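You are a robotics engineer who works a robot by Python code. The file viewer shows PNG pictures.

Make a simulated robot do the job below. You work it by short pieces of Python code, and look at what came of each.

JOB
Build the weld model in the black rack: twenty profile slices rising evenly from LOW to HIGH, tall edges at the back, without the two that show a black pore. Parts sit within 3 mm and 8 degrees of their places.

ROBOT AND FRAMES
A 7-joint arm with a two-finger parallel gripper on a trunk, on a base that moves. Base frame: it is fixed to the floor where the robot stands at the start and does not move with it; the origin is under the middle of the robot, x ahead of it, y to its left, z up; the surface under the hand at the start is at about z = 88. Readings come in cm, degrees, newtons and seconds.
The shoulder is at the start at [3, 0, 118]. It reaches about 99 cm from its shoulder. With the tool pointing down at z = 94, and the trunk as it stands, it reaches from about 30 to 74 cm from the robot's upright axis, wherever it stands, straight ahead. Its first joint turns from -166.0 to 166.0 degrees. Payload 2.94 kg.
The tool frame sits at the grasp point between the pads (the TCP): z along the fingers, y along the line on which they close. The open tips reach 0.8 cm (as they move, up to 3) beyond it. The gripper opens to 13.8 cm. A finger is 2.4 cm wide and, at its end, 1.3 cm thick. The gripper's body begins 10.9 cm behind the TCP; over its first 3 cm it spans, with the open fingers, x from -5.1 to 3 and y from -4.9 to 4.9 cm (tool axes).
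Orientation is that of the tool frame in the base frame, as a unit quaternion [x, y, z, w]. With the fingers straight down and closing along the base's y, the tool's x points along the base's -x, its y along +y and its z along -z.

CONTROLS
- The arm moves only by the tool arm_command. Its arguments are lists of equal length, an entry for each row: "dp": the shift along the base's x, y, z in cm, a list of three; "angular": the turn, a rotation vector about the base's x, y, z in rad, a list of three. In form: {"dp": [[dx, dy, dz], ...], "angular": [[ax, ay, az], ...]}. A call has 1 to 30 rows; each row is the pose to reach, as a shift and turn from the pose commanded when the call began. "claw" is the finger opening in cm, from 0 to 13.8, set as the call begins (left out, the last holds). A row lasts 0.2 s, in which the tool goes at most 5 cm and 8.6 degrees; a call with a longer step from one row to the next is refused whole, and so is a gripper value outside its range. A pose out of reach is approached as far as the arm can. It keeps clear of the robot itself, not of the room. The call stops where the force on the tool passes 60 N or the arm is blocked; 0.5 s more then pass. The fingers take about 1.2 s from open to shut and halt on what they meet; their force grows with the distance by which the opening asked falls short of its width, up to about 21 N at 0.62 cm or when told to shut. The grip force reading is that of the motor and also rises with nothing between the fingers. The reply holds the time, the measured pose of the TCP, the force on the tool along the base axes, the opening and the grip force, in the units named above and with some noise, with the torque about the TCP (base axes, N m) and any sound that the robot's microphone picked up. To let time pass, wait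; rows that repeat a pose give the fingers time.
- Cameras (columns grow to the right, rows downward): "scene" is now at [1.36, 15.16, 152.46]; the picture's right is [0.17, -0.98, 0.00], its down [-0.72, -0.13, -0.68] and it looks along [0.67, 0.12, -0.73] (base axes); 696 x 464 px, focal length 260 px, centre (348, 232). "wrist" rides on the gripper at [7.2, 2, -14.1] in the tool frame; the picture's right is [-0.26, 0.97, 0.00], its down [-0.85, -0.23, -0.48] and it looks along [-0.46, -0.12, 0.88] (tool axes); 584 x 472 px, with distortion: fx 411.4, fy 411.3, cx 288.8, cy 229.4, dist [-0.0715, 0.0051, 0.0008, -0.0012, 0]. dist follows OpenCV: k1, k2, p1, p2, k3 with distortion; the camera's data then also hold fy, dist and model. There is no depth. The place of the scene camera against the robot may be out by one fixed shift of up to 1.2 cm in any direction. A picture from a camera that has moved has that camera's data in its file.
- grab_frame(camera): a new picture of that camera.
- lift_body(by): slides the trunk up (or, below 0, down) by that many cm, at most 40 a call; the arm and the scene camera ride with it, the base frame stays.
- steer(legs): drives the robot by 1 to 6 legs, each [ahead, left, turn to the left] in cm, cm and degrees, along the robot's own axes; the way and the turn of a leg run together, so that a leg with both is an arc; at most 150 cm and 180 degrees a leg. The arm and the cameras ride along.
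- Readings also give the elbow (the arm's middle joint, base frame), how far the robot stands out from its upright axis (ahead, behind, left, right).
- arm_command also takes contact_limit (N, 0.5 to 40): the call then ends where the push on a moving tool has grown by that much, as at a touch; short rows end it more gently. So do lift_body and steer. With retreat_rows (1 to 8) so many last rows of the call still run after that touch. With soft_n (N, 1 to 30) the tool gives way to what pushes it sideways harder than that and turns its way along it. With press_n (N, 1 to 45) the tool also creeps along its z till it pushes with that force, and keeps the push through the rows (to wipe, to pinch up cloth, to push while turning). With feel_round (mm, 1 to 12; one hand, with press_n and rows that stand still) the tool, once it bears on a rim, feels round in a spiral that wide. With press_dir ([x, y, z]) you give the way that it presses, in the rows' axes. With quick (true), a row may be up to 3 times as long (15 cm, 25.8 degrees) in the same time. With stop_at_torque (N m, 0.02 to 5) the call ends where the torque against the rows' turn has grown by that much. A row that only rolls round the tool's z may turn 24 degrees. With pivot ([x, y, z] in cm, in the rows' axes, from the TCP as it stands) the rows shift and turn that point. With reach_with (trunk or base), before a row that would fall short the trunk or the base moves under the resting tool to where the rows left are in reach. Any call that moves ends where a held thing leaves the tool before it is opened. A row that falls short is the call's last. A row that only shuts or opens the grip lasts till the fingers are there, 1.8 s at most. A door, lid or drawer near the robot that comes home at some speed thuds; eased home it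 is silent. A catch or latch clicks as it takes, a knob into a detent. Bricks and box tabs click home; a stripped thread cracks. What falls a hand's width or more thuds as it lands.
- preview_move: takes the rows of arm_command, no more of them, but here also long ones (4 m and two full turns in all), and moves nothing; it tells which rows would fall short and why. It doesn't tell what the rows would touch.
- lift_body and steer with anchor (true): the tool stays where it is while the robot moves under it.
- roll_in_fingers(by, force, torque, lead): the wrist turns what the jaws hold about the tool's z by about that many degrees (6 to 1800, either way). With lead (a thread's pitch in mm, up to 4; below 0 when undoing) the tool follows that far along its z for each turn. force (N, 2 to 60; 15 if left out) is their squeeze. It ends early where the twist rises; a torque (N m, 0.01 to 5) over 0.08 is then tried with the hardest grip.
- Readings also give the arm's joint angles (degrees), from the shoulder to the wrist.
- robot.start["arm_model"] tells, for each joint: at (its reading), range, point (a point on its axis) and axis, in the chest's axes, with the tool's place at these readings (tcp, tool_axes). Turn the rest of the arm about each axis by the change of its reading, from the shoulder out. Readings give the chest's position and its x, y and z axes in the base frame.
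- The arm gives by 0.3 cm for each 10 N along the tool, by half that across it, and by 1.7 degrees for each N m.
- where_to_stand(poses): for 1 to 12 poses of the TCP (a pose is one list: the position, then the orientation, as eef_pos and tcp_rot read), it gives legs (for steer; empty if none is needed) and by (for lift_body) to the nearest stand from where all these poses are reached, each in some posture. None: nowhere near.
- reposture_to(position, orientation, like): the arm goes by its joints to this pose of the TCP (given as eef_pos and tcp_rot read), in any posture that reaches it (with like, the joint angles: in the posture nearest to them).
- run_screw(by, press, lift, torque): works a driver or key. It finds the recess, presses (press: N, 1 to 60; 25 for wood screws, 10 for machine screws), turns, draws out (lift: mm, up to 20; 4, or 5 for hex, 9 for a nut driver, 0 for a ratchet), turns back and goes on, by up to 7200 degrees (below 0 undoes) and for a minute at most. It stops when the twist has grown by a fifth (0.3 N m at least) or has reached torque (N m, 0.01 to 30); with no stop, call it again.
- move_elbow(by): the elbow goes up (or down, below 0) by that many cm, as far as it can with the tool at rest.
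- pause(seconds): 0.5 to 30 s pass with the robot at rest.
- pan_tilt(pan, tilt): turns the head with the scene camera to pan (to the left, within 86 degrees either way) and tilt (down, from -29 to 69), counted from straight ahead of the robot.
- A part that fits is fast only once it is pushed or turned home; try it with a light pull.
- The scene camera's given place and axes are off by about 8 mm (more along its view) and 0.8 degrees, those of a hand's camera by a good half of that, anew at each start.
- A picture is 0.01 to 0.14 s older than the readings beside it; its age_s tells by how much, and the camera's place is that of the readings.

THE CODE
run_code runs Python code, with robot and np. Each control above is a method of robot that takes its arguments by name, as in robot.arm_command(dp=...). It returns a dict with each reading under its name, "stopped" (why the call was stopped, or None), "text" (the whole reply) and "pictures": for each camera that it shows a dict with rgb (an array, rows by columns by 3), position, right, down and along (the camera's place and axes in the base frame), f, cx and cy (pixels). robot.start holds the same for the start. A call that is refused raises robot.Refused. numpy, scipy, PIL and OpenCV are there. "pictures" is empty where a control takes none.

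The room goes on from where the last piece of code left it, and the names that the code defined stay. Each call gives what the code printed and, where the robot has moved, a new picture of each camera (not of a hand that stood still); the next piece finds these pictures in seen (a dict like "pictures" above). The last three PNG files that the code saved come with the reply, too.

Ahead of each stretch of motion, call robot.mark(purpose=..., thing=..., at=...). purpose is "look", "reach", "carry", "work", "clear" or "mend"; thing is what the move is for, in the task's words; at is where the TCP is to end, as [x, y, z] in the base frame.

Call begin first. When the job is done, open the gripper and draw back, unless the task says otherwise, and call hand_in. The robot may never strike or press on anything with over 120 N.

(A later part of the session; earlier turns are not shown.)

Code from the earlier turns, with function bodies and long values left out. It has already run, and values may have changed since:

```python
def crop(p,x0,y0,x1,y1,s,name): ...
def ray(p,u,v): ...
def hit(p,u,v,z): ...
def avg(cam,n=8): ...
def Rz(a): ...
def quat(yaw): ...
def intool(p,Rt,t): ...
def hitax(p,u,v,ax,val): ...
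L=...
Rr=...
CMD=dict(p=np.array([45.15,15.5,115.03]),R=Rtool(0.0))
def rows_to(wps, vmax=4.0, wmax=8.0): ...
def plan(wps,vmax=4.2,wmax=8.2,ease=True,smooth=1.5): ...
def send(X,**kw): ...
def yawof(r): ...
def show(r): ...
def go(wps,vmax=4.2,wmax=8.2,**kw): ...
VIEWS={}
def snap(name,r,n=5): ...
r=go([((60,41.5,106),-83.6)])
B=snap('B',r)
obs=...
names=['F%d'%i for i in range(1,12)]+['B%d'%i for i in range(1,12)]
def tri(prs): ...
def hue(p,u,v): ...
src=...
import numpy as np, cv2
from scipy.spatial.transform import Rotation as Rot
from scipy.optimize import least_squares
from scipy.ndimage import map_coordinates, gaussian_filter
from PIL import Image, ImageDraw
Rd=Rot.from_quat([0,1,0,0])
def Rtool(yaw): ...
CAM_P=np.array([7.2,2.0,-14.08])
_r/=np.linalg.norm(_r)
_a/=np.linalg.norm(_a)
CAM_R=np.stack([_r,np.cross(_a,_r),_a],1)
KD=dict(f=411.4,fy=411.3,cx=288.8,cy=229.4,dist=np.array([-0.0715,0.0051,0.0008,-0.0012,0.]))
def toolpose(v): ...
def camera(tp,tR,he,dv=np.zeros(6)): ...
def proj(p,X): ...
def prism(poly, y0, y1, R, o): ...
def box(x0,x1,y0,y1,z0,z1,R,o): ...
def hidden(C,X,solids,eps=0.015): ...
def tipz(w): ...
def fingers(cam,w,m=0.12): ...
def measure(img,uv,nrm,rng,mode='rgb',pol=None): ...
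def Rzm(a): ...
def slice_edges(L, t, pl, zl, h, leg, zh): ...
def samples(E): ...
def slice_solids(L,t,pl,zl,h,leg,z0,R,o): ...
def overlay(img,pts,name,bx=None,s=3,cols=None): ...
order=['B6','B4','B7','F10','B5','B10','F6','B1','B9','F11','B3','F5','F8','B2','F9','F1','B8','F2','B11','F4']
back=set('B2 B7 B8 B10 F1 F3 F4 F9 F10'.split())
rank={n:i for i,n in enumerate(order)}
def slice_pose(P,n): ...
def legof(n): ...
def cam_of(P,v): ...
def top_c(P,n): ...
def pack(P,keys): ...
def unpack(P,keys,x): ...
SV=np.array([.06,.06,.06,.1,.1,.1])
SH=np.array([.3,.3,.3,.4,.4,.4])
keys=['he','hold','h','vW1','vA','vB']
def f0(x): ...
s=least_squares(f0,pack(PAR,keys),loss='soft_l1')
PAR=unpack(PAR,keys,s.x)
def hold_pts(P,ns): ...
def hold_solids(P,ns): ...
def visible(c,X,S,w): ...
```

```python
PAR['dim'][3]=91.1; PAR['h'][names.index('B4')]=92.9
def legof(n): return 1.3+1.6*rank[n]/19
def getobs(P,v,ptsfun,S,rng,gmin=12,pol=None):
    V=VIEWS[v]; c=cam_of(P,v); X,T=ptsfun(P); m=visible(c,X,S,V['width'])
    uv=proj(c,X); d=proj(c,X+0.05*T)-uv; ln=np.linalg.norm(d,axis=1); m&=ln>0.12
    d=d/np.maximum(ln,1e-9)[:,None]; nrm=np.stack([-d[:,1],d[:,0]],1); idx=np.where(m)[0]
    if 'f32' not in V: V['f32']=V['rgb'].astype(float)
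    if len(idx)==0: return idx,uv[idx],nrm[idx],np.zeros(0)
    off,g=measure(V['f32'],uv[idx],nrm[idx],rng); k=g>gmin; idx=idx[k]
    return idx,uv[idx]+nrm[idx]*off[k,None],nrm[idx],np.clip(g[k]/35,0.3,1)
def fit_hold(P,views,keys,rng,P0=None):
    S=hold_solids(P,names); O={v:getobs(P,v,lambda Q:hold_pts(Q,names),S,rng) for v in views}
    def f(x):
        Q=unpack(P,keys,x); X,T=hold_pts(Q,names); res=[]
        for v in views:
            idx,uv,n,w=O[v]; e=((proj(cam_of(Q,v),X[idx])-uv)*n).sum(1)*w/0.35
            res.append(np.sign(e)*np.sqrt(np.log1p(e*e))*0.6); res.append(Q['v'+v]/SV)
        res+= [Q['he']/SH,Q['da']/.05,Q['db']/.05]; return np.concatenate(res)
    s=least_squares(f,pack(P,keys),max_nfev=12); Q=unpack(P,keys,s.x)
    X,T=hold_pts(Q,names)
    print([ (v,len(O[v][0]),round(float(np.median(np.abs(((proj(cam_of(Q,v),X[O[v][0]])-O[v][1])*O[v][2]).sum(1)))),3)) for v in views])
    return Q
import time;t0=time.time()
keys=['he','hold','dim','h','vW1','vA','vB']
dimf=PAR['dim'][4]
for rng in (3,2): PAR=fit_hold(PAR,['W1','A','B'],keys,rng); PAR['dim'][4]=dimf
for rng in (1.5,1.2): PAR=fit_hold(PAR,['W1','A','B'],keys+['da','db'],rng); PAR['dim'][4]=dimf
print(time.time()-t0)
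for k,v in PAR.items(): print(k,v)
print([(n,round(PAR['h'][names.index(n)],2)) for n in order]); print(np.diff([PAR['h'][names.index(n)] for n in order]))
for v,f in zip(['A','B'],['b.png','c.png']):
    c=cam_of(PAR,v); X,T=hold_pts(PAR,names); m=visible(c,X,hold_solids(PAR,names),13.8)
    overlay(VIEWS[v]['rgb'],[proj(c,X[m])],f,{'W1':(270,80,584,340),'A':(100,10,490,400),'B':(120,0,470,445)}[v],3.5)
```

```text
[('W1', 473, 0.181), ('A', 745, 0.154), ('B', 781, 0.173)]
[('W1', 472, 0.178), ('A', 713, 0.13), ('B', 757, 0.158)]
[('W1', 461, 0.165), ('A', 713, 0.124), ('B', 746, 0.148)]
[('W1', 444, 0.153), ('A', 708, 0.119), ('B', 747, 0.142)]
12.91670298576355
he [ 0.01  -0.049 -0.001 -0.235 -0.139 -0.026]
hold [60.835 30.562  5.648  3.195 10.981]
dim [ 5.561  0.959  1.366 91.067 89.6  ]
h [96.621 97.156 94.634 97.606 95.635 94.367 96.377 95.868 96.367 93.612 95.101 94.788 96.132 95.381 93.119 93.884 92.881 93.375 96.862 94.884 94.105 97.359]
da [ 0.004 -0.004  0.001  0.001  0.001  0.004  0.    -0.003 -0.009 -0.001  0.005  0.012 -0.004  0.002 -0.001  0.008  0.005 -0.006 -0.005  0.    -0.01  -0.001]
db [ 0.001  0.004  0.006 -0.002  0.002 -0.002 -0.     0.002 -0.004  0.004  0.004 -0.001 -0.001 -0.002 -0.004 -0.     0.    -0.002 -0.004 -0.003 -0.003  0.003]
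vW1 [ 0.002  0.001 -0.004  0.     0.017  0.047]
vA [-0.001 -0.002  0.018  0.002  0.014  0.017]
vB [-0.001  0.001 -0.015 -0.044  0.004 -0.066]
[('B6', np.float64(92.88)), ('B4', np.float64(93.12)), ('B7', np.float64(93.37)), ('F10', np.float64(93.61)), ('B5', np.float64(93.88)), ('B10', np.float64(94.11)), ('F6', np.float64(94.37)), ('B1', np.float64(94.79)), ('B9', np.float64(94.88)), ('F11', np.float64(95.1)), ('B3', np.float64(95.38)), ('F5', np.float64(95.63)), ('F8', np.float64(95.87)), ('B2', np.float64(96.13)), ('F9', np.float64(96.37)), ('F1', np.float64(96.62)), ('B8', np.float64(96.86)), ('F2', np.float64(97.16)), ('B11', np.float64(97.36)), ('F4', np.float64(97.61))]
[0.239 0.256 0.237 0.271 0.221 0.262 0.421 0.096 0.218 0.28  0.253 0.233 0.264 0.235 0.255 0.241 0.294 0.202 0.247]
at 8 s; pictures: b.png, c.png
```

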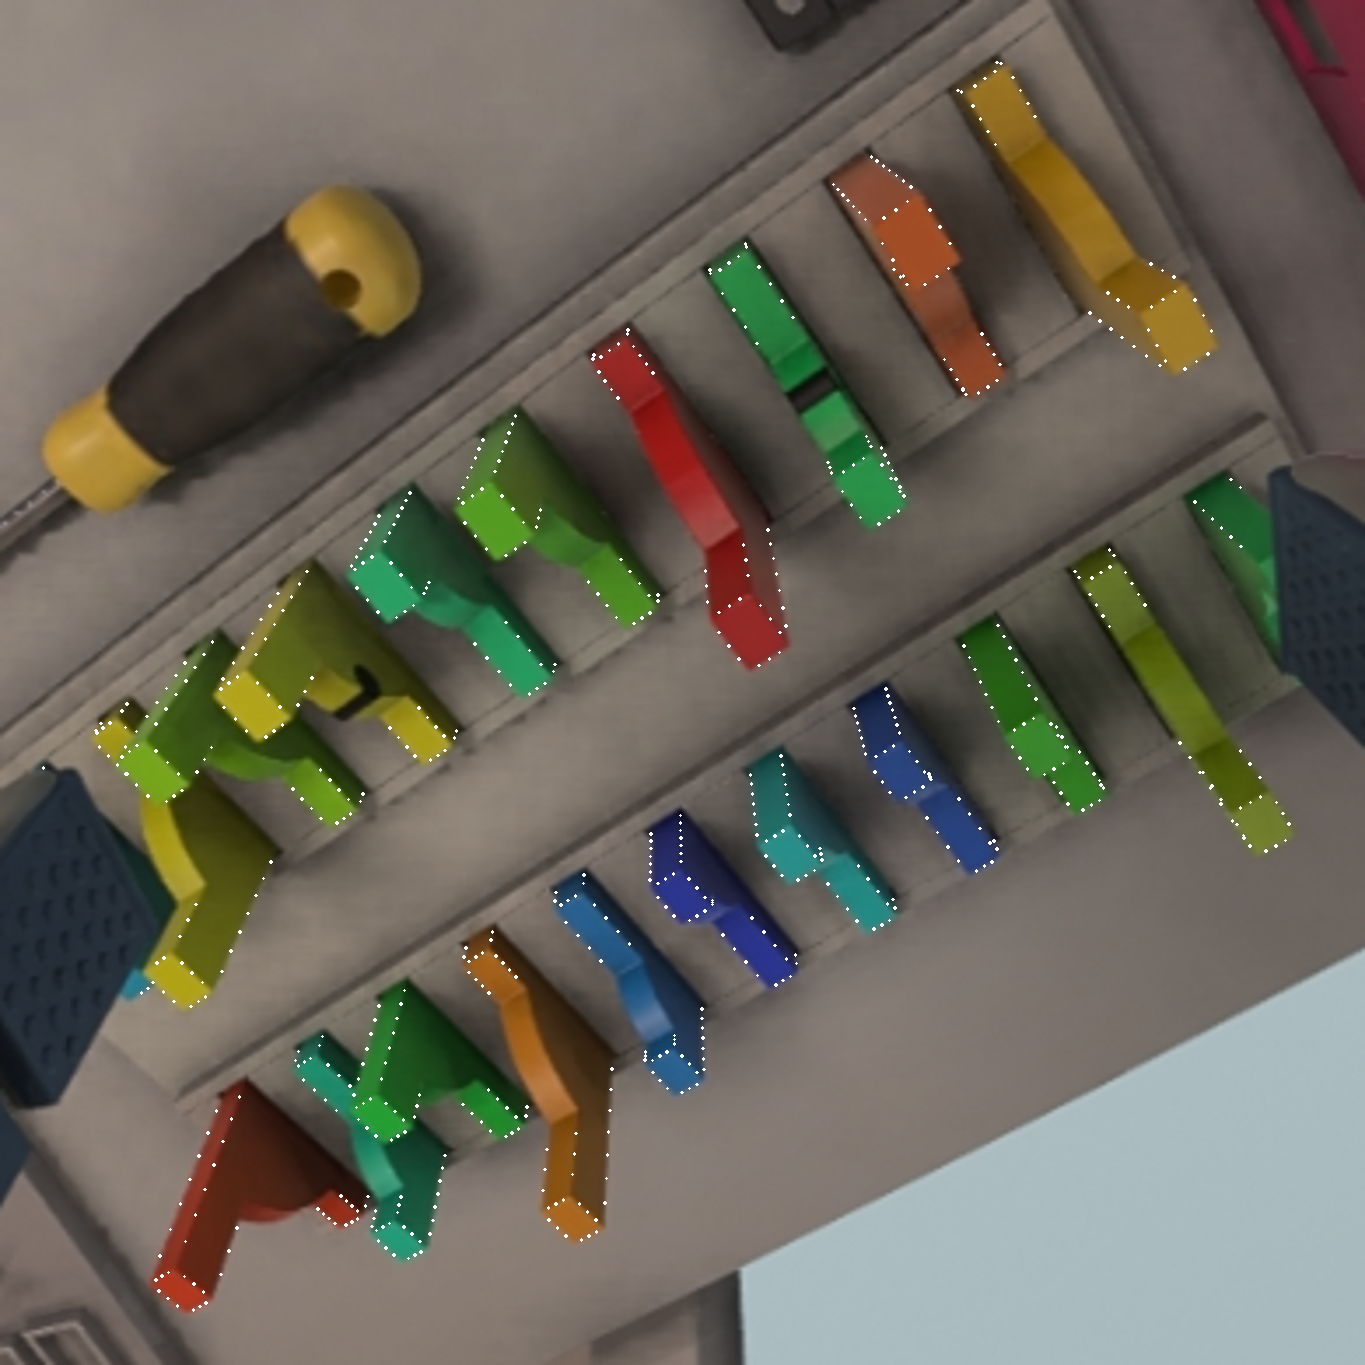

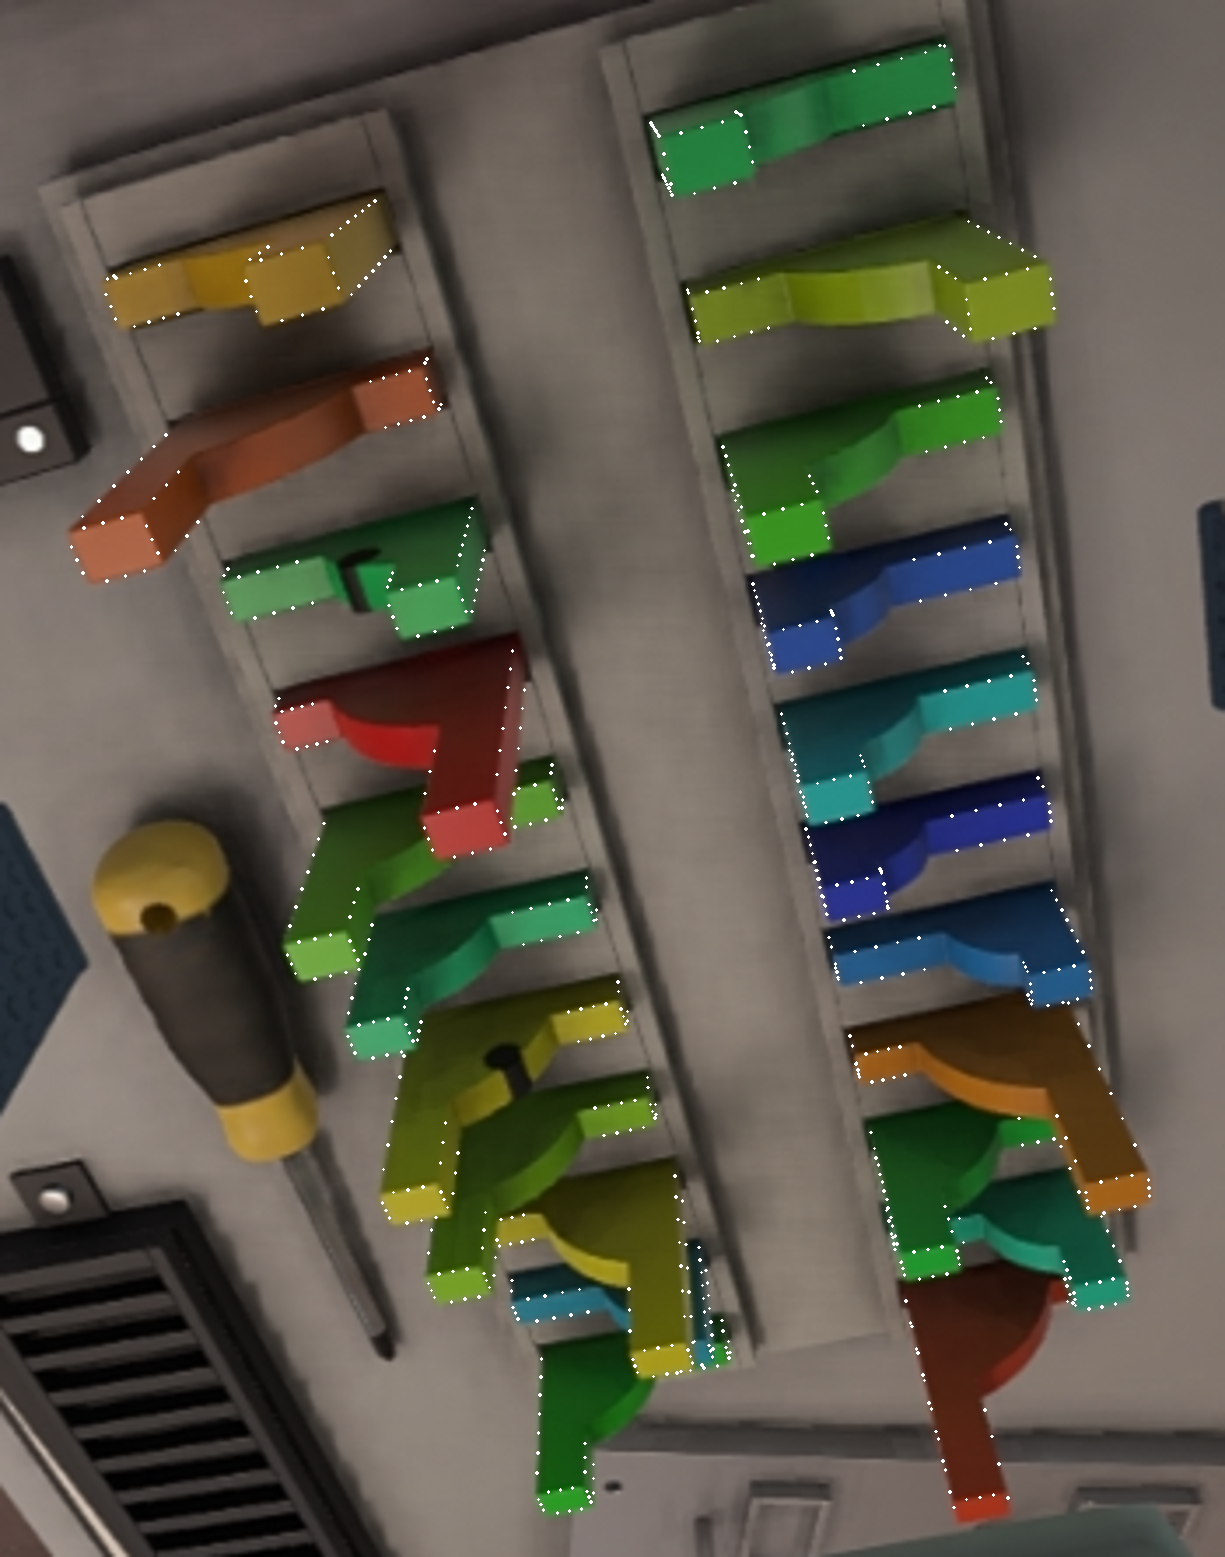

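```python
crop(VIEWS['W1'],200,0,360,110,8,'a.png')
crop(VIEWS['B'],85,320,245,472,7,'b.png')
crop(VIEWS['A'],0,30,110,200,7,'c.png')
```

```text
at 8 s; pictures: a.png, b.png, c.png
```

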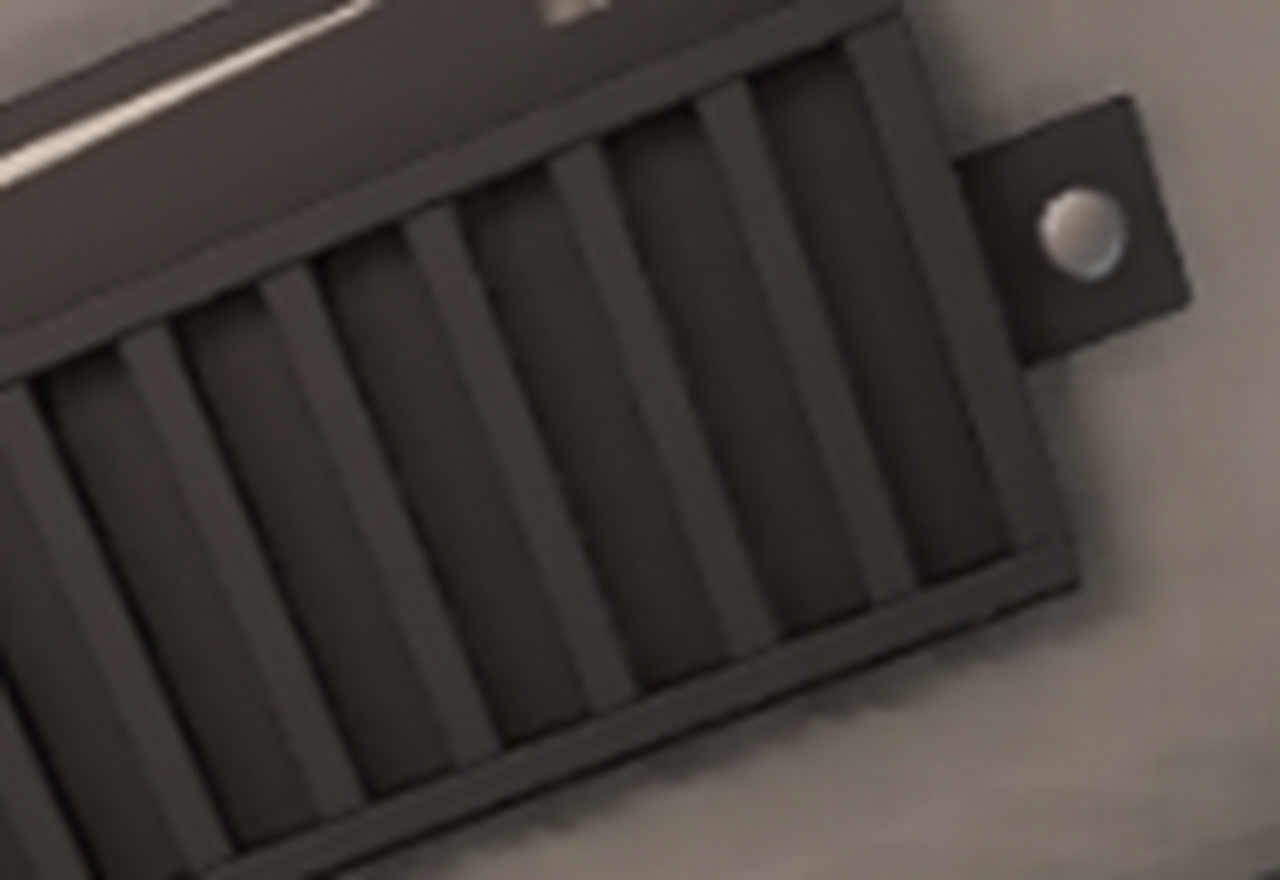

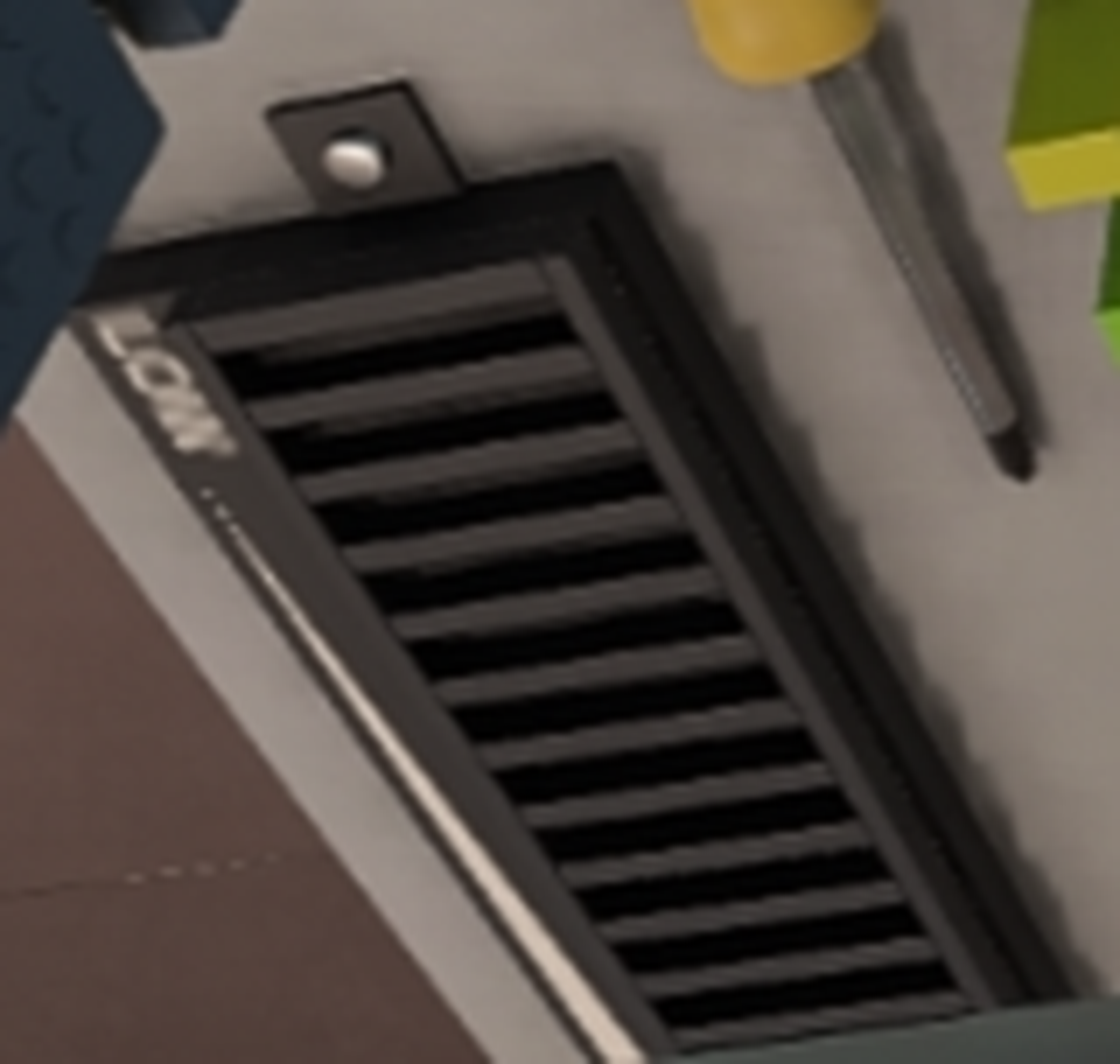

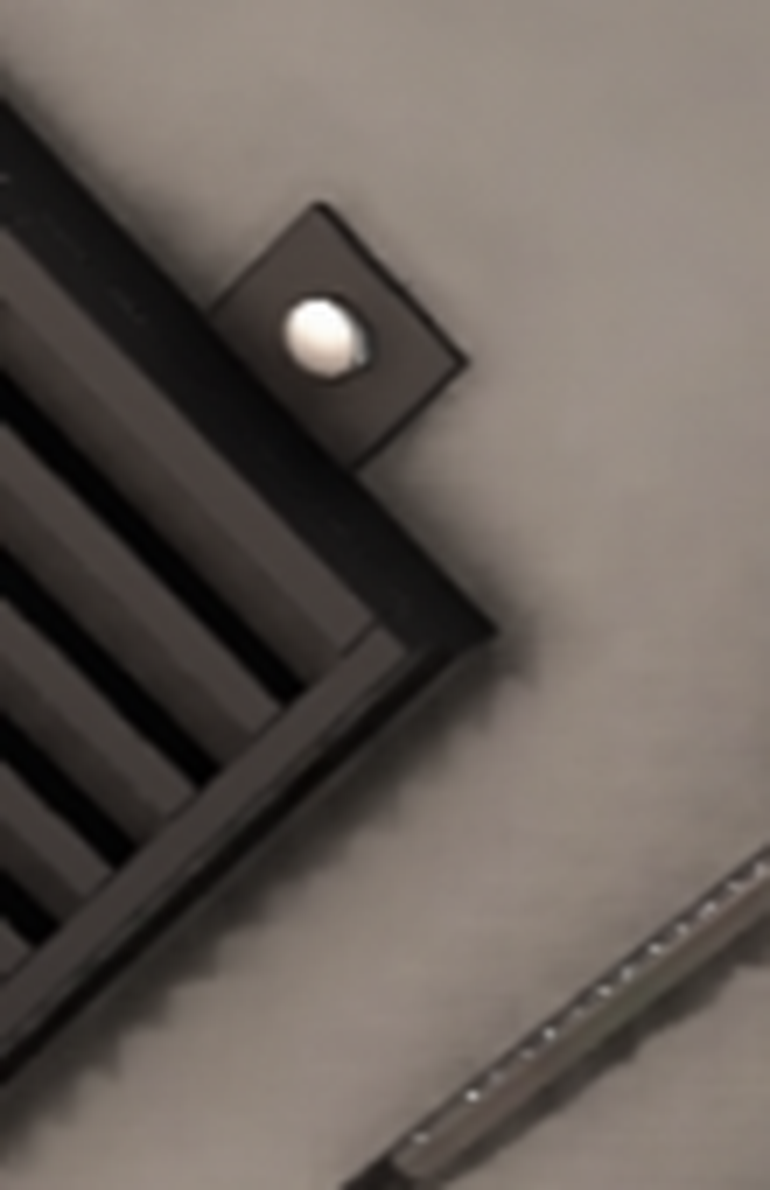

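```python
C={v:cam_of(PAR,v) for v in ['W1','A','B']}
print('top corner',tri([(C['W1'],(1078/8+200,580/8)),(C['B'],(570/7+85,255/7+320)),(C['A'],(408/7,650/7+30))]))
print('bottom corner',tri([(C['B'],(612/7+85,160/7+320)),(C['A'],(498/7,632/7+30))]))
print('tab',tri([(C['W1'],(1190/8+200,300/8)),(C['B'],(405/7+85,88/7+320)),(C['A'],(455/7,362/7+30))]))
print('slot1 back-left',tri([(C['W1'],(1010/8+200,550/8)),(C['B'],(568/7+85,310/7+320))]))
print('slot1 front-left',tri([(C['W1'],(845/8+200,40/8)),(C['B'],(212/7+85,356/7+320))]))
def rectify(v,c,o,th,z,ar,br,s=40,gain=1.0):
    a=np.arange(ar[1],ar[0],-1/s)-.5/s; b=np.arange(br[1],br[0],-1/s)-.5/s
    Bm,Am=np.meshgrid(b,a); X=np.stack([Am,Bm,0*Am],-1).reshape(-1,3)@Rzm(th).T+np.array([o[0],o[1],z])
    uv=proj(c,X).reshape(len(a),len(b),2).astype(np.float32)-.5
    return np.clip(cv2.remap(VIEWS[v]['rgb'],uv[...,0],uv[...,1],cv2.INTER_CUBIC).astype(float)*gain,0,255).astype(np.uint8)
# holder rail corners
print('holder F rail left-front',tri([(C['A'],(1048/3.5+100,18/3.5+10)),(C['B'],(60/3.5+120,205/3.5))]))
crop(VIEWS['B'],120,20,330,120,6,'a.png'); crop(VIEWS['A'],350,0,490,160,7,'b.png')
```

```text
top corner (array([43.947, 20.07 , 90.019]), [array([ 0.2, -0.6]), array([ 0.1, -0.2]), array([-0.1,  0.7])])
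bottom corner (array([44.204, 20.225, 88.323]), [array([0.1, 0.1]), array([ 0. , -0.1])])
tab (array([41.552, 22.057, 88.339]), [array([-0.1, -0.1]), array([-0.1,  0.1]), array([0.3, 0.1])])
slot1 back-left (array([43.572, 19.278, 90.244]), [array([-0.6,  1.6]), array([-1.4, -0.6])])
slot1 front-left (array([37.947, 18.851, 90.143]), [array([-0.,  0.]), array([-0., -0.])])
holder F rail left-front (array([50.589, 47.473, 90.716]), [array([ 1.6, -2.1]), array([1.9, 2.1])])
at 8 s; pictures: a.png, b.png
```

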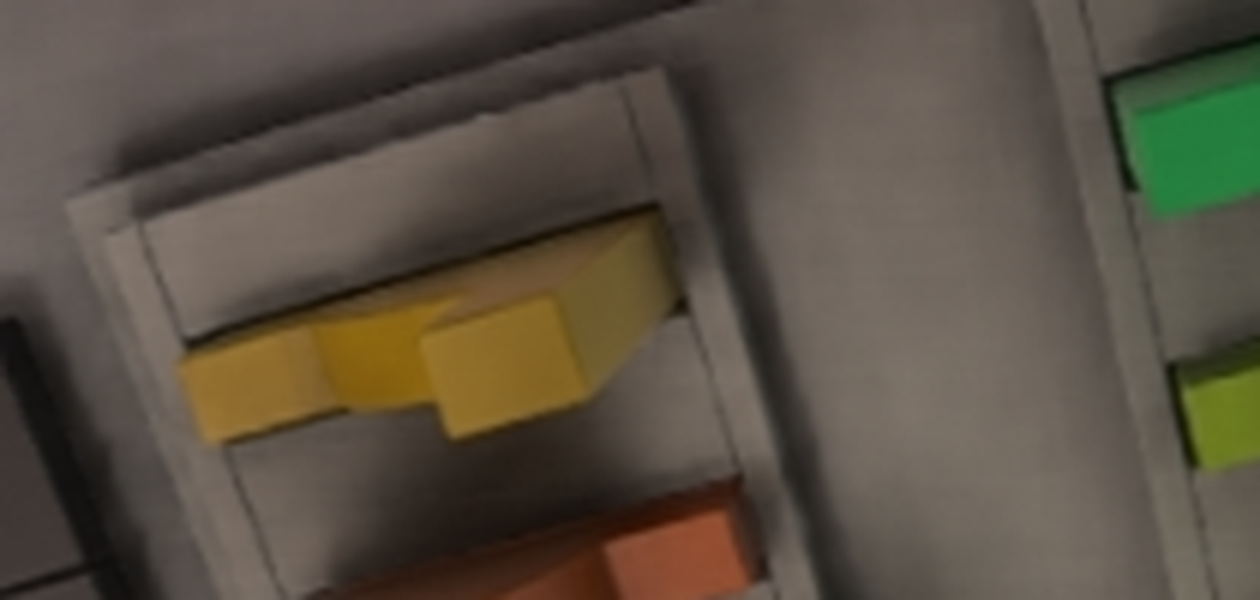

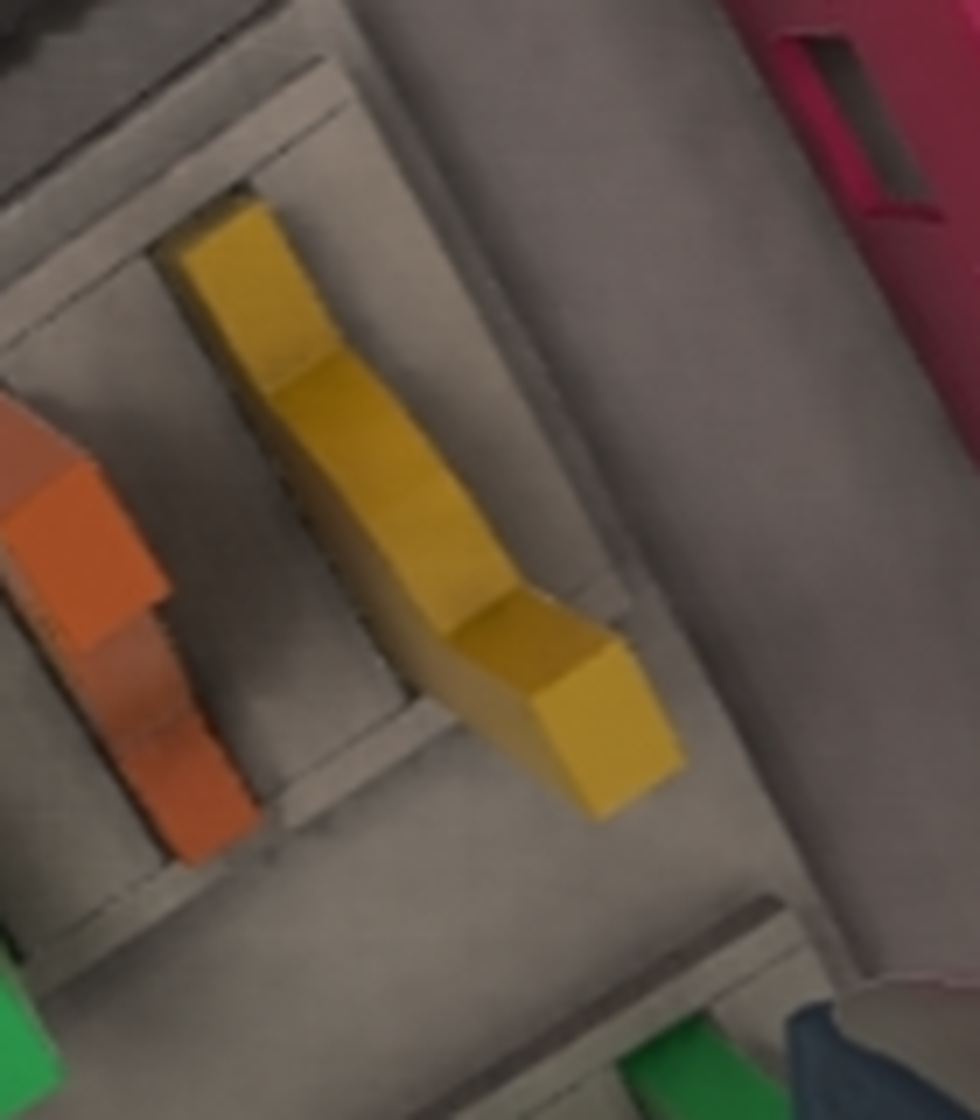

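```python
print('seam LF',tri([(C['A'],(350/7+350,95/7)),(C['B'],(137/6+120,220/6+20))]))
print('corner LB',tri([(C['A'],(630/7+350,605/7)),(C['B'],(662/6+120,68/6+20))]))
print('slot F1 right-back',tri([(C['A'],(418/7+350,697/7)),(C['B'],(688/6+120,315/6+20))]))
print('slot F1 left-front',tri([(C['A'],(246/7+350,183/7)),(C['B'],(184/6+120,343/6+20))]))
print('plate LF',tri([(C['A'],(957/2.4,-3/2.4)),(C['B'],(67/6+120,203/6+20))]))
print(slice_pose(PAR,'F1')[1])
im=rectify('W1',C['W1'],(43.95,20.07),5.65,90.05,(-8,1),(-36,1),s=38,gain=2.2); Image.fromarray(im).save('a.png')
im=rectify('B',C['B'],(43.95,20.07),5.65,90.05,(-8,1),(-36,1),s=38,gain=2.2); Image.fromarray(im).save('b.png')
```

```text
seam LF (array([50.668, 47.6  , 89.918]), [array([ 0.4, -0.5]), array([0.5, 0.5])])
corner LB (array([56.989, 48.198, 90.036]), [array([ 0. , -0.1]), array([0. , 0.1])])
slot F1 right-back (array([56.721, 45.623, 90.245]), [array([-0.4,  0.5]), array([-0.5, -0.6])])
slot F1 left-front (array([50.885, 46.223, 90.189]), [array([ 0.2, -0.3]), array([0.3, 0.3])])
plate LF (array([49.774, 47.954, 89.59 ]), [array([-0. ,  0.1]), array([-0.1, -0.1])])
[53.803 45.92   0.   ]
at 8 s; pictures: a.png, b.png
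```

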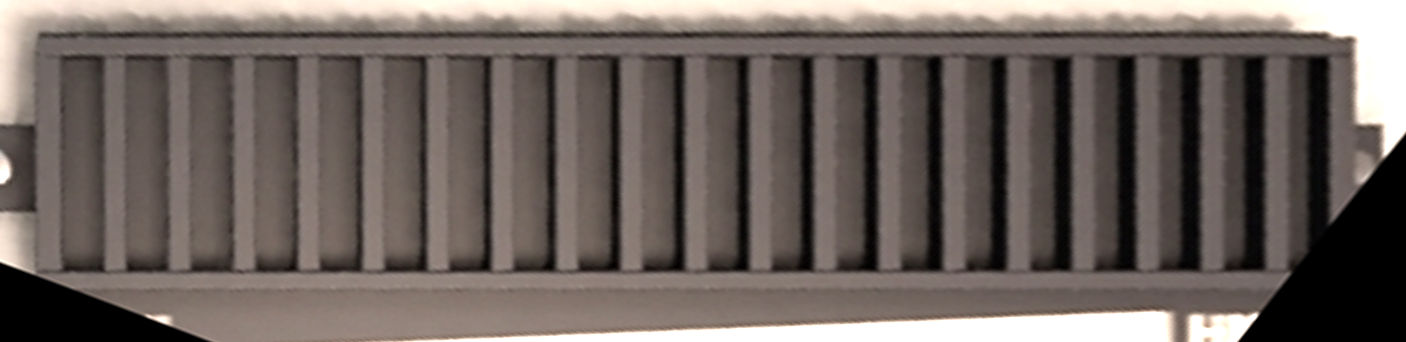

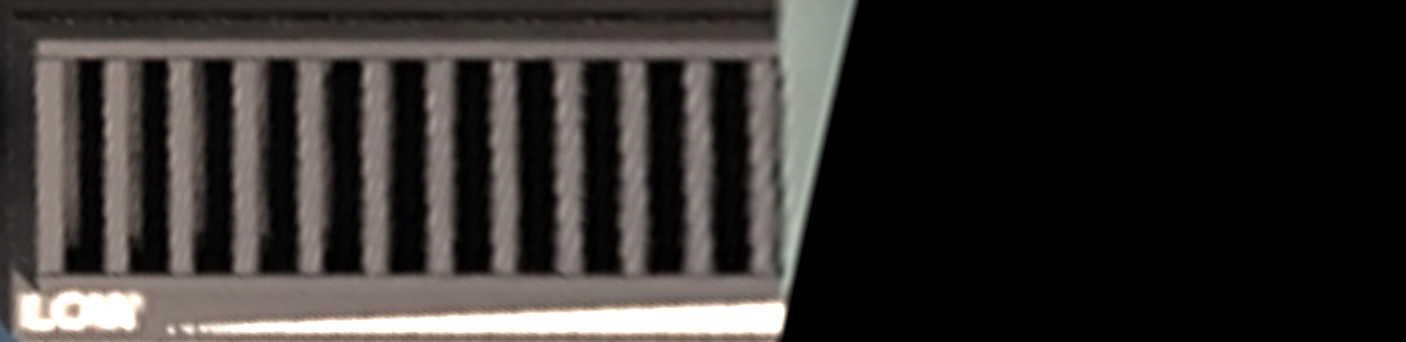

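```python
PAR['dim'][4]=90.05
# pads against the camera
Lp={n:(u/5,v/5+210) for n,(u,v) in L.items()} if isinstance(L,dict) else None
Rp={n:(u/4+440,v/4+120) for n,(u,v) in Rr.items() if n!='p_baseF'}
def fpad(x):
    c=camera(np.zeros(3),Rot.identity(),np.r_[x[:3],PAR['he'][3:]]); pw=x[3]; zz=dict(tip=0.8,d_base=x[4],m_tip=x[5],m_base=x[6]); res=[]
    for sg,D in ((-1,Lp),(1,Rp)):
        for n,uv in D.items(): res+=list(proj(c,[pw if n[-1]=='N' else -pw,sg*6.9,zz[n[:-1]]])[0]-uv)
    return res
s=least_squares(fpad,[0,0,0,1.1,-2.5,-3.3,-6.6]); print(s.x,np.round(s.fun,1))
# rack model: origin at centre of slot 1, top plane
o1=np.array([43.95,20.07,0])+Rzm(5.65)@np.array([-(164-38)/38,-(83-38)/38,0]); print(o1)
PAR['rack']=np.array([o1[0],o1[1],90.05,5.65]); PAR['rdim']=np.array([1.7,1.12,5.7])
def rack_local(P,slots=range(20)):
    pit,sw,sl=P['rdim'];E=[];K=[]
    for k in slots:
        y=-k*pit
        E+=[((-sl/2,y+sw/2,0),(sl/2,y+sw/2,0),10),((-sl/2,y-sw/2,0),(sl/2,y-sw/2,0),10),((-sl/2,y-sw/2,0),(-sl/2,y+sw/2,0),3),((sl/2,y-sw/2,0),(sl/2,y+sw/2,0),3)]
        K+=[(0,-1,0)]*10+[(0,1,0)]*10+[(1,0,0)]*3+[(-1,0,0)]*3
    x,t=samples(E); return x,t,np.array(K,float)
def rack_pts(P,slots=range(20)):
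    x,t,k=rack_local(P,slots); R=Rzm(P['rack'][3]); return x@R.T+P['rack'][:3],t@R.T
def rack_obs(P,v,S,rng,slots=range(20),gmin=2.0):
    V=VIEWS[v]; c=cam_of(P,v); X,T=rack_pts(P,slots); Kin=rack_local(P,slots)[2]@Rzm(P['rack'][3]).T
    m=visible(c,X,S,V['width'])&visible(c,X+0.15*Kin,S,V['width'])&visible(c,X-0.15*Kin,S,V['width'])
    # use only rims whose inner wall faces the camera (dark wall beside a light top), or is seen edge-on
    D=c['position']-X; D/=np.linalg.norm(D,axis=1)[:,None]; fac=(D*Kin).sum(1)
    uv=proj(c,X); d=proj(c,X+0.05*T)-uv; d/=np.linalg.norm(d,axis=1)[:,None]; nrm=np.stack([-d[:,1],d[:,0]],1)
    sg=np.sign(((proj(c,X+0.05*Kin)-uv)*nrm).sum(1)); nrm*=sg[:,None]
    idx=np.where(m)[0]
    if len(idx)==0: return idx,uv[idx],nrm[idx],np.zeros(0)
    if 'f32' not in V: V['f32']=V['rgb'].astype(float)
    off,g=measure(V['f32'].mean(2,keepdims=True),uv[idx],nrm[idx],rng,pol=-np.ones(len(idx))); k=g>gmin; idx=idx[k]
    return idx,uv[idx]+nrm[idx]*off[k,None],nrm[idx],np.clip(g[k]/8,0.3,1)
def rob(e): return np.sign(e)*np.sqrt(np.log1p(e*e))*0.6
def fit_rack(P,views,keys,rng):
    O={v:rack_obs(P,v,[],rng) for v in views}
    def f(x):
        Q=unpack(P,keys,x); X,T=rack_pts(Q); res=[]
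        for v in views:
            idx,uv,n,w=O[v]; res.append(rob(((proj(cam_of(Q,v),X[idx])-uv)*n).sum(1)*w/0.35))
        return np.concatenate(res)
    s=least_squares(f,pack(P,keys),max_nfev=15); Q=unpack(P,keys,s.x); X,T=rack_pts(Q)
    print([(v,len(O[v][0]),round(float(np.median(np.abs(((proj(cam_of(Q,v),X[O[v][0]])-O[v][1])*O[v][2]).sum(1)))),3)) for v in views],Q['rack'],Q['rdim']); return Q
for rng in (2,1.5): PAR=fit_rack(PAR,['W1','A','B'],['rack','rdim'],rng)
o=rack_obs(PAR,'W1',[],1.5); overlay(VIEWS['W1']['rgb'],[proj(cam_of(PAR,'W1'),rack_pts(PAR)[0]),o[1]],'a.png',(0,0,360,200),4)
```

```text
[-0.204 -0.144  0.361  1.121 -2.42  -3.18  -6.427] [-1.5  0.2 -1.9 -0.9  0.   0.7 -0.1 -0.4 -0.5  0.8 -0.   0.9  1.9  0.8  1.6  1.5  1.2 -1.8  2.2 -3.4 -1.   0.5  0.3 -0.1 -0.3 -1.6 -0.1 -0.8 -2.2  1.8]
[40.767 18.565  0.   ]
[('W1', 510, 0.107), ('A', 43, 0.392), ('B', 257, 0.219)] [40.759 18.599 90.116  5.689] [1.697 1.122 5.7  ]
[('W1', 510, 0.109), ('A', 43, 0.382), ('B', 256, 0.21)] [40.759 18.599 90.115  5.69 ] [1.697 1.122 5.701]
at 8 s; pictures: a.png
```

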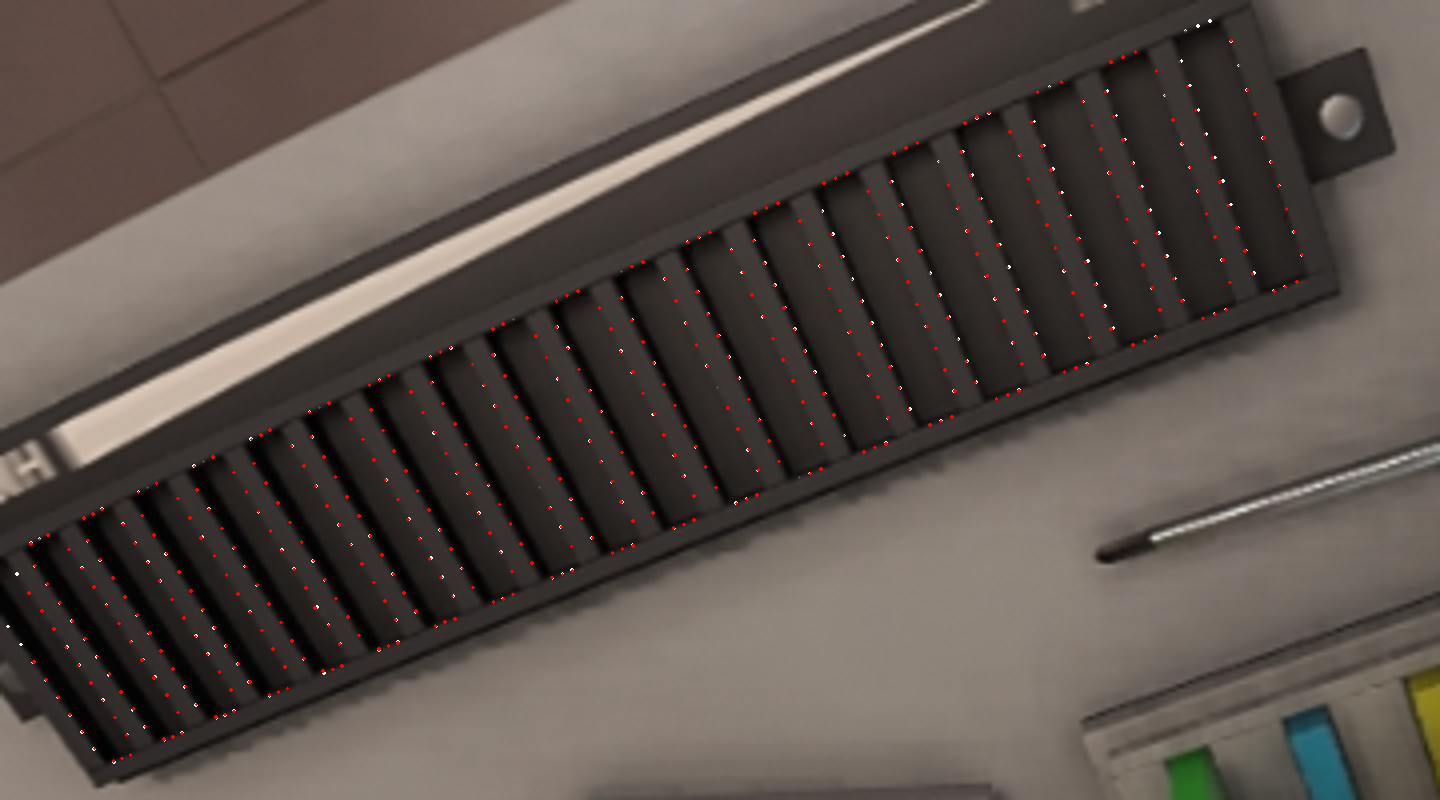

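```python
TH=5.67; E1=Rzm(TH)[:,0]; E2=Rzm(TH)[:,1]; OFF=0.35; OPEN=6.8
YP=TH+90; YF=TH-90
def grasp_xy(n):
    R,o=slice_pose(PAR,n); yaw=YP if n in back else YF
    return o+OFF*Rtool(yaw).apply([1,0,0]),yaw
g,yaw=grasp_xy('B6'); print(g,yaw)
robot.mark(purpose="reach",thing="profile slice 1 (dark blue)",at=[g[0],g[1],93.3])
r=go([((g[0]-.6,g[1]+1.2,102.5),yaw),((g[0],g[1],99.5),yaw),((g[0],g[1],95.5),yaw)],vmax=3.5,claw=OPEN); print(r['joint angles'])
V=snap('g1',r); crop(V,0,0,584,472,2.4,'a.png')
```

```text
[66.268 31.451  0.   ] -84.33
t 10.3 cmd [66.268 31.451 95.5  ] -84.33 eef [66.14 31.33 95.35] rpy [ -0.09  -0.24 -84.16] F [0.5, 0.1, 0.3] w 6.76 0.1 stop None
[-21.8, 55.4, -24.6, 66.2, 22.4, 62.9, 80.8]
at 10 s; pictures: scene, wrist, a.png
```

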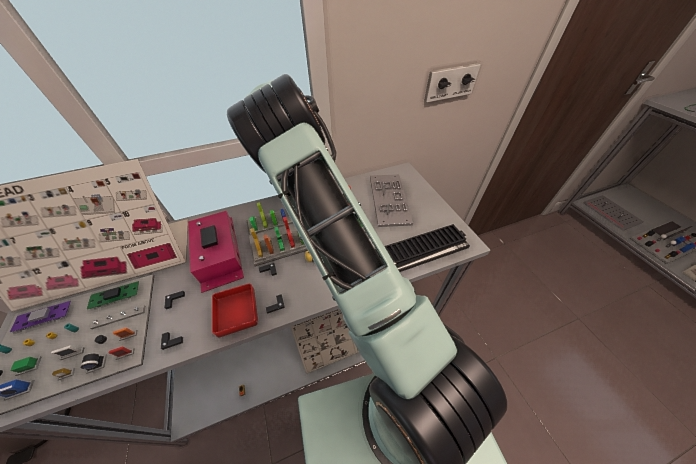

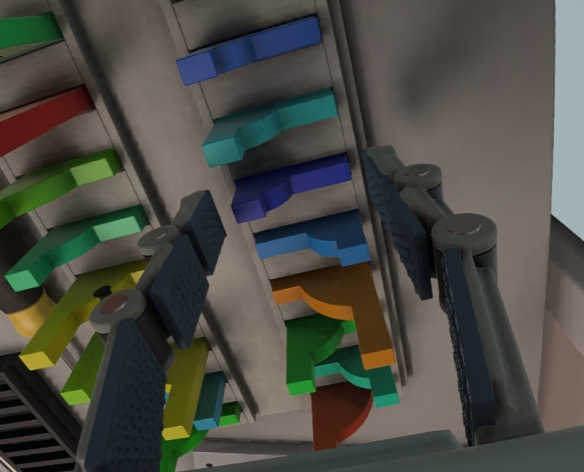

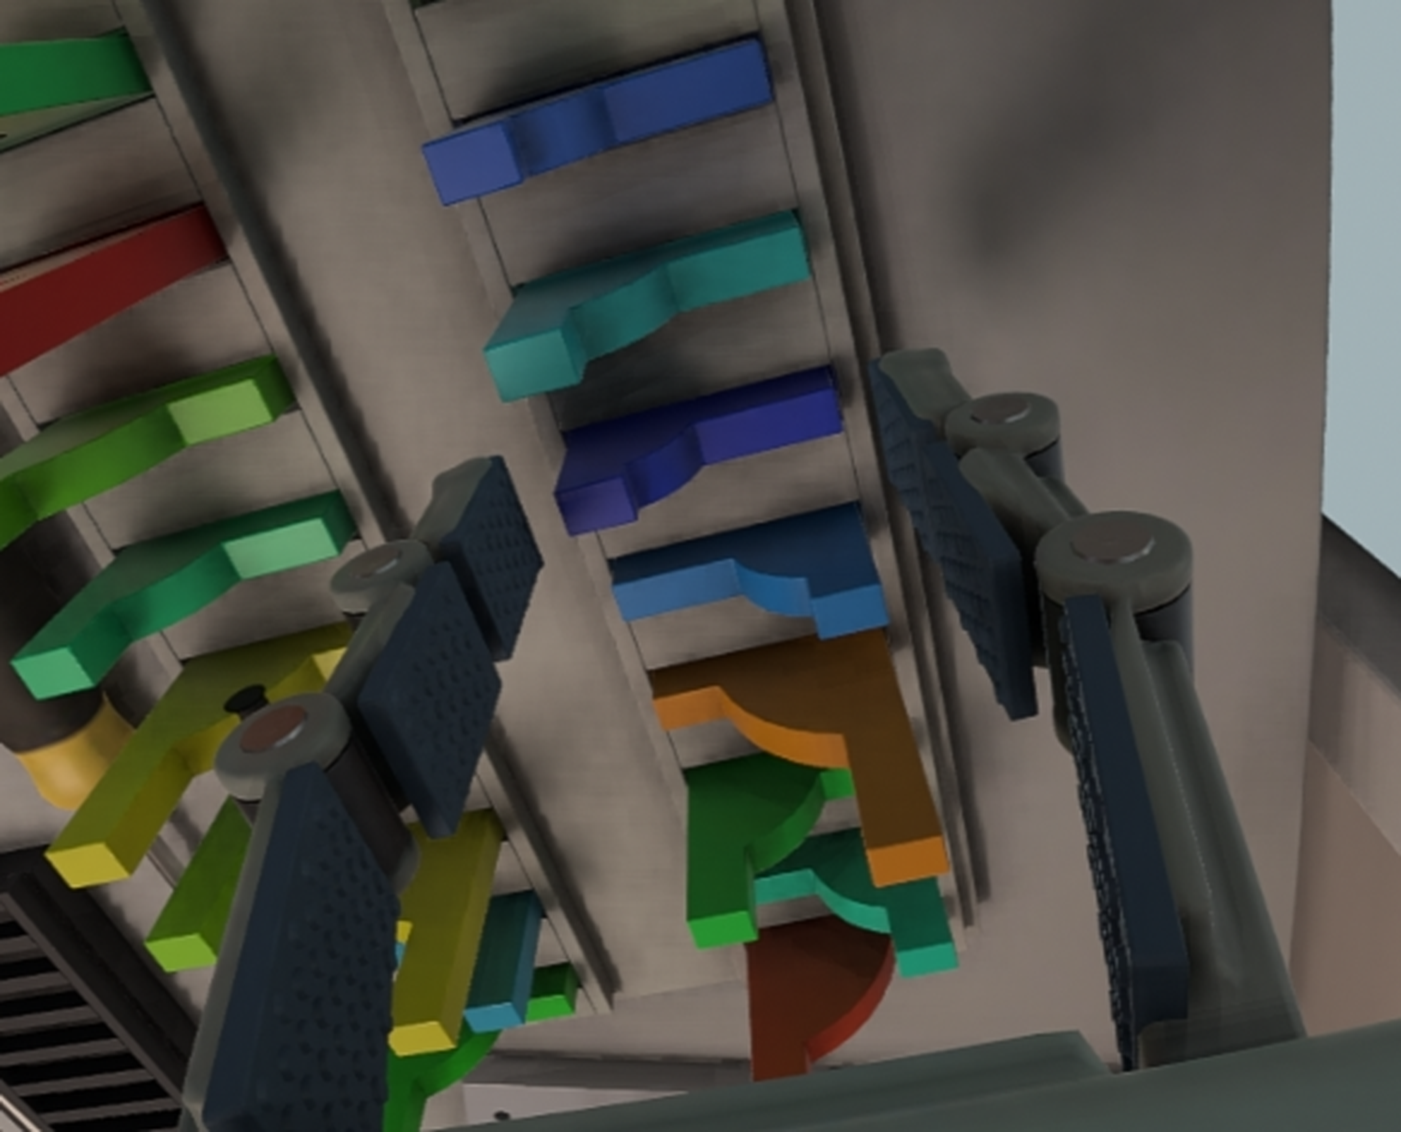

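```python
def addview(P,v):
    VIEWS[v]['tool']=toolpose(VIEWS[v]); P['v'+v]=np.zeros(6)
addview(PAR,'g1')
def fit_view(P,v,ns,rngs=(5,2.5,1.3),extra=[]):
    S=hold_solids(P,ns)+extra; X,T=hold_pts(P,ns)
    for rng in rngs:
        idx,uv,n,w=getobs(P,v,lambda Q:(X,T),S,rng)
        def f(x):
            c=camera(*VIEWS[v]['tool'],P['he'],x); return np.r_[rob(((proj(c,X[idx])-uv)*n).sum(1)*w/(0.3*rng)),x/SV/1.5]
        s=least_squares(f,P['v'+v]); P['v'+v]=s.x
    c=cam_of(P,v); return c,len(idx),float(np.median(np.abs(((proj(c,X[idx])-uv)*n).sum(1))))
c,n_,e_=fit_view(PAR,'g1',names); print(PAR['vg1'],n_,e_,'tool',c['tp'],'cmd',CMD['p'],(Rot.from_matrix(c['tR'])*Rd.inv()).as_euler('xyz',degrees=True))
PAR=fit_hold(PAR,['W1','A','B','g1'],['he','hold','dim','h','vW1','vA','vB','vg1'],1.3); PAR['dim'][4]=90.05
for k in ['he','hold','dim','h','vW1','vA','vB','vg1']: print(k,PAR[k])
c=cam_of(PAR,'g1'); print(c['tp'],(Rot.from_matrix(c['tR'])*Rd.inv()).as_euler('xyz',degrees=True))
def padpts(c,w,tz,pw=1.15):
    E=[]
    for sg in (1,-1):
        y=sg*w/2; E+=[((-pw,y,tz),(pw,y,tz),8),((pw,y,tz),(pw,y,tz-3.3),8),((-pw,y,tz),(-pw,y,tz-3.3),8),((-pw,y,tz-3.3),(pw,y,tz-3.3),8),((-pw,y,tz-7.3),(pw,y,tz-7.3),8),((-pw,y,tz-4),(-pw,y,tz-7.3),8),((pw,y,tz-4),(pw,y,tz-7.3),8)]
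    x,t=samples(E); return x@c['tR'].T+c['tp']
print(tipz(6.8))
overlay(V['rgb'],[proj(c,padpts(c,6.8,tipz(6.8)))],'a.png',(130,170,250,360),7)
overlay(V['rgb'],[proj(c,padpts(c,6.8,tipz(6.8)))],'b.png',(340,130,460,320),7)
c=cam_of(PAR,'B'); overlay(VIEWS['B']['rgb'],[proj(c,padpts(c,13.8,0.8))],'c.png',(0,120,584,430),2.6)
```

```text
[-0.049 -0.088 -0.036 -0.101 -0.023  0.118] 284 0.2327024936763445 tool [66.182 31.3   95.426] cmd [66.268 31.451 95.5  ] [ -0.039  -0.237 -84.108]
[('W1', 464, 0.156), ('A', 725, 0.131), ('B', 765, 0.147), ('g1', 283, 0.219)]
he [-0.048 -0.078  0.004 -0.254 -0.08  -0.118]
hold [60.867 30.557  5.728  3.19  10.966]
dim [ 5.547  0.956  1.361 91.121 90.05 ]
h [96.672 97.206 94.686 97.654 95.684 94.424 96.419 95.913 96.411 93.665 95.145 94.82  96.176 95.426 93.177 93.94  92.934 93.423 96.905 94.914 94.152 97.399]
vW1 [ 0.015  0.007 -0.011  0.002  0.021  0.023]
vA [-0.016 -0.007  0.024  0.018  0.038 -0.013]
vB [ 0.018  0.031 -0.004 -0.011 -0.001 -0.088]
vg1 [-0.018 -0.031 -0.01  -0.066  0.012  0.083]
[66.213 31.357 95.453] [ -0.07   -0.198 -84.143]
2.82179094775542
at 10 s; pictures: a.png, b.png, c.png
```

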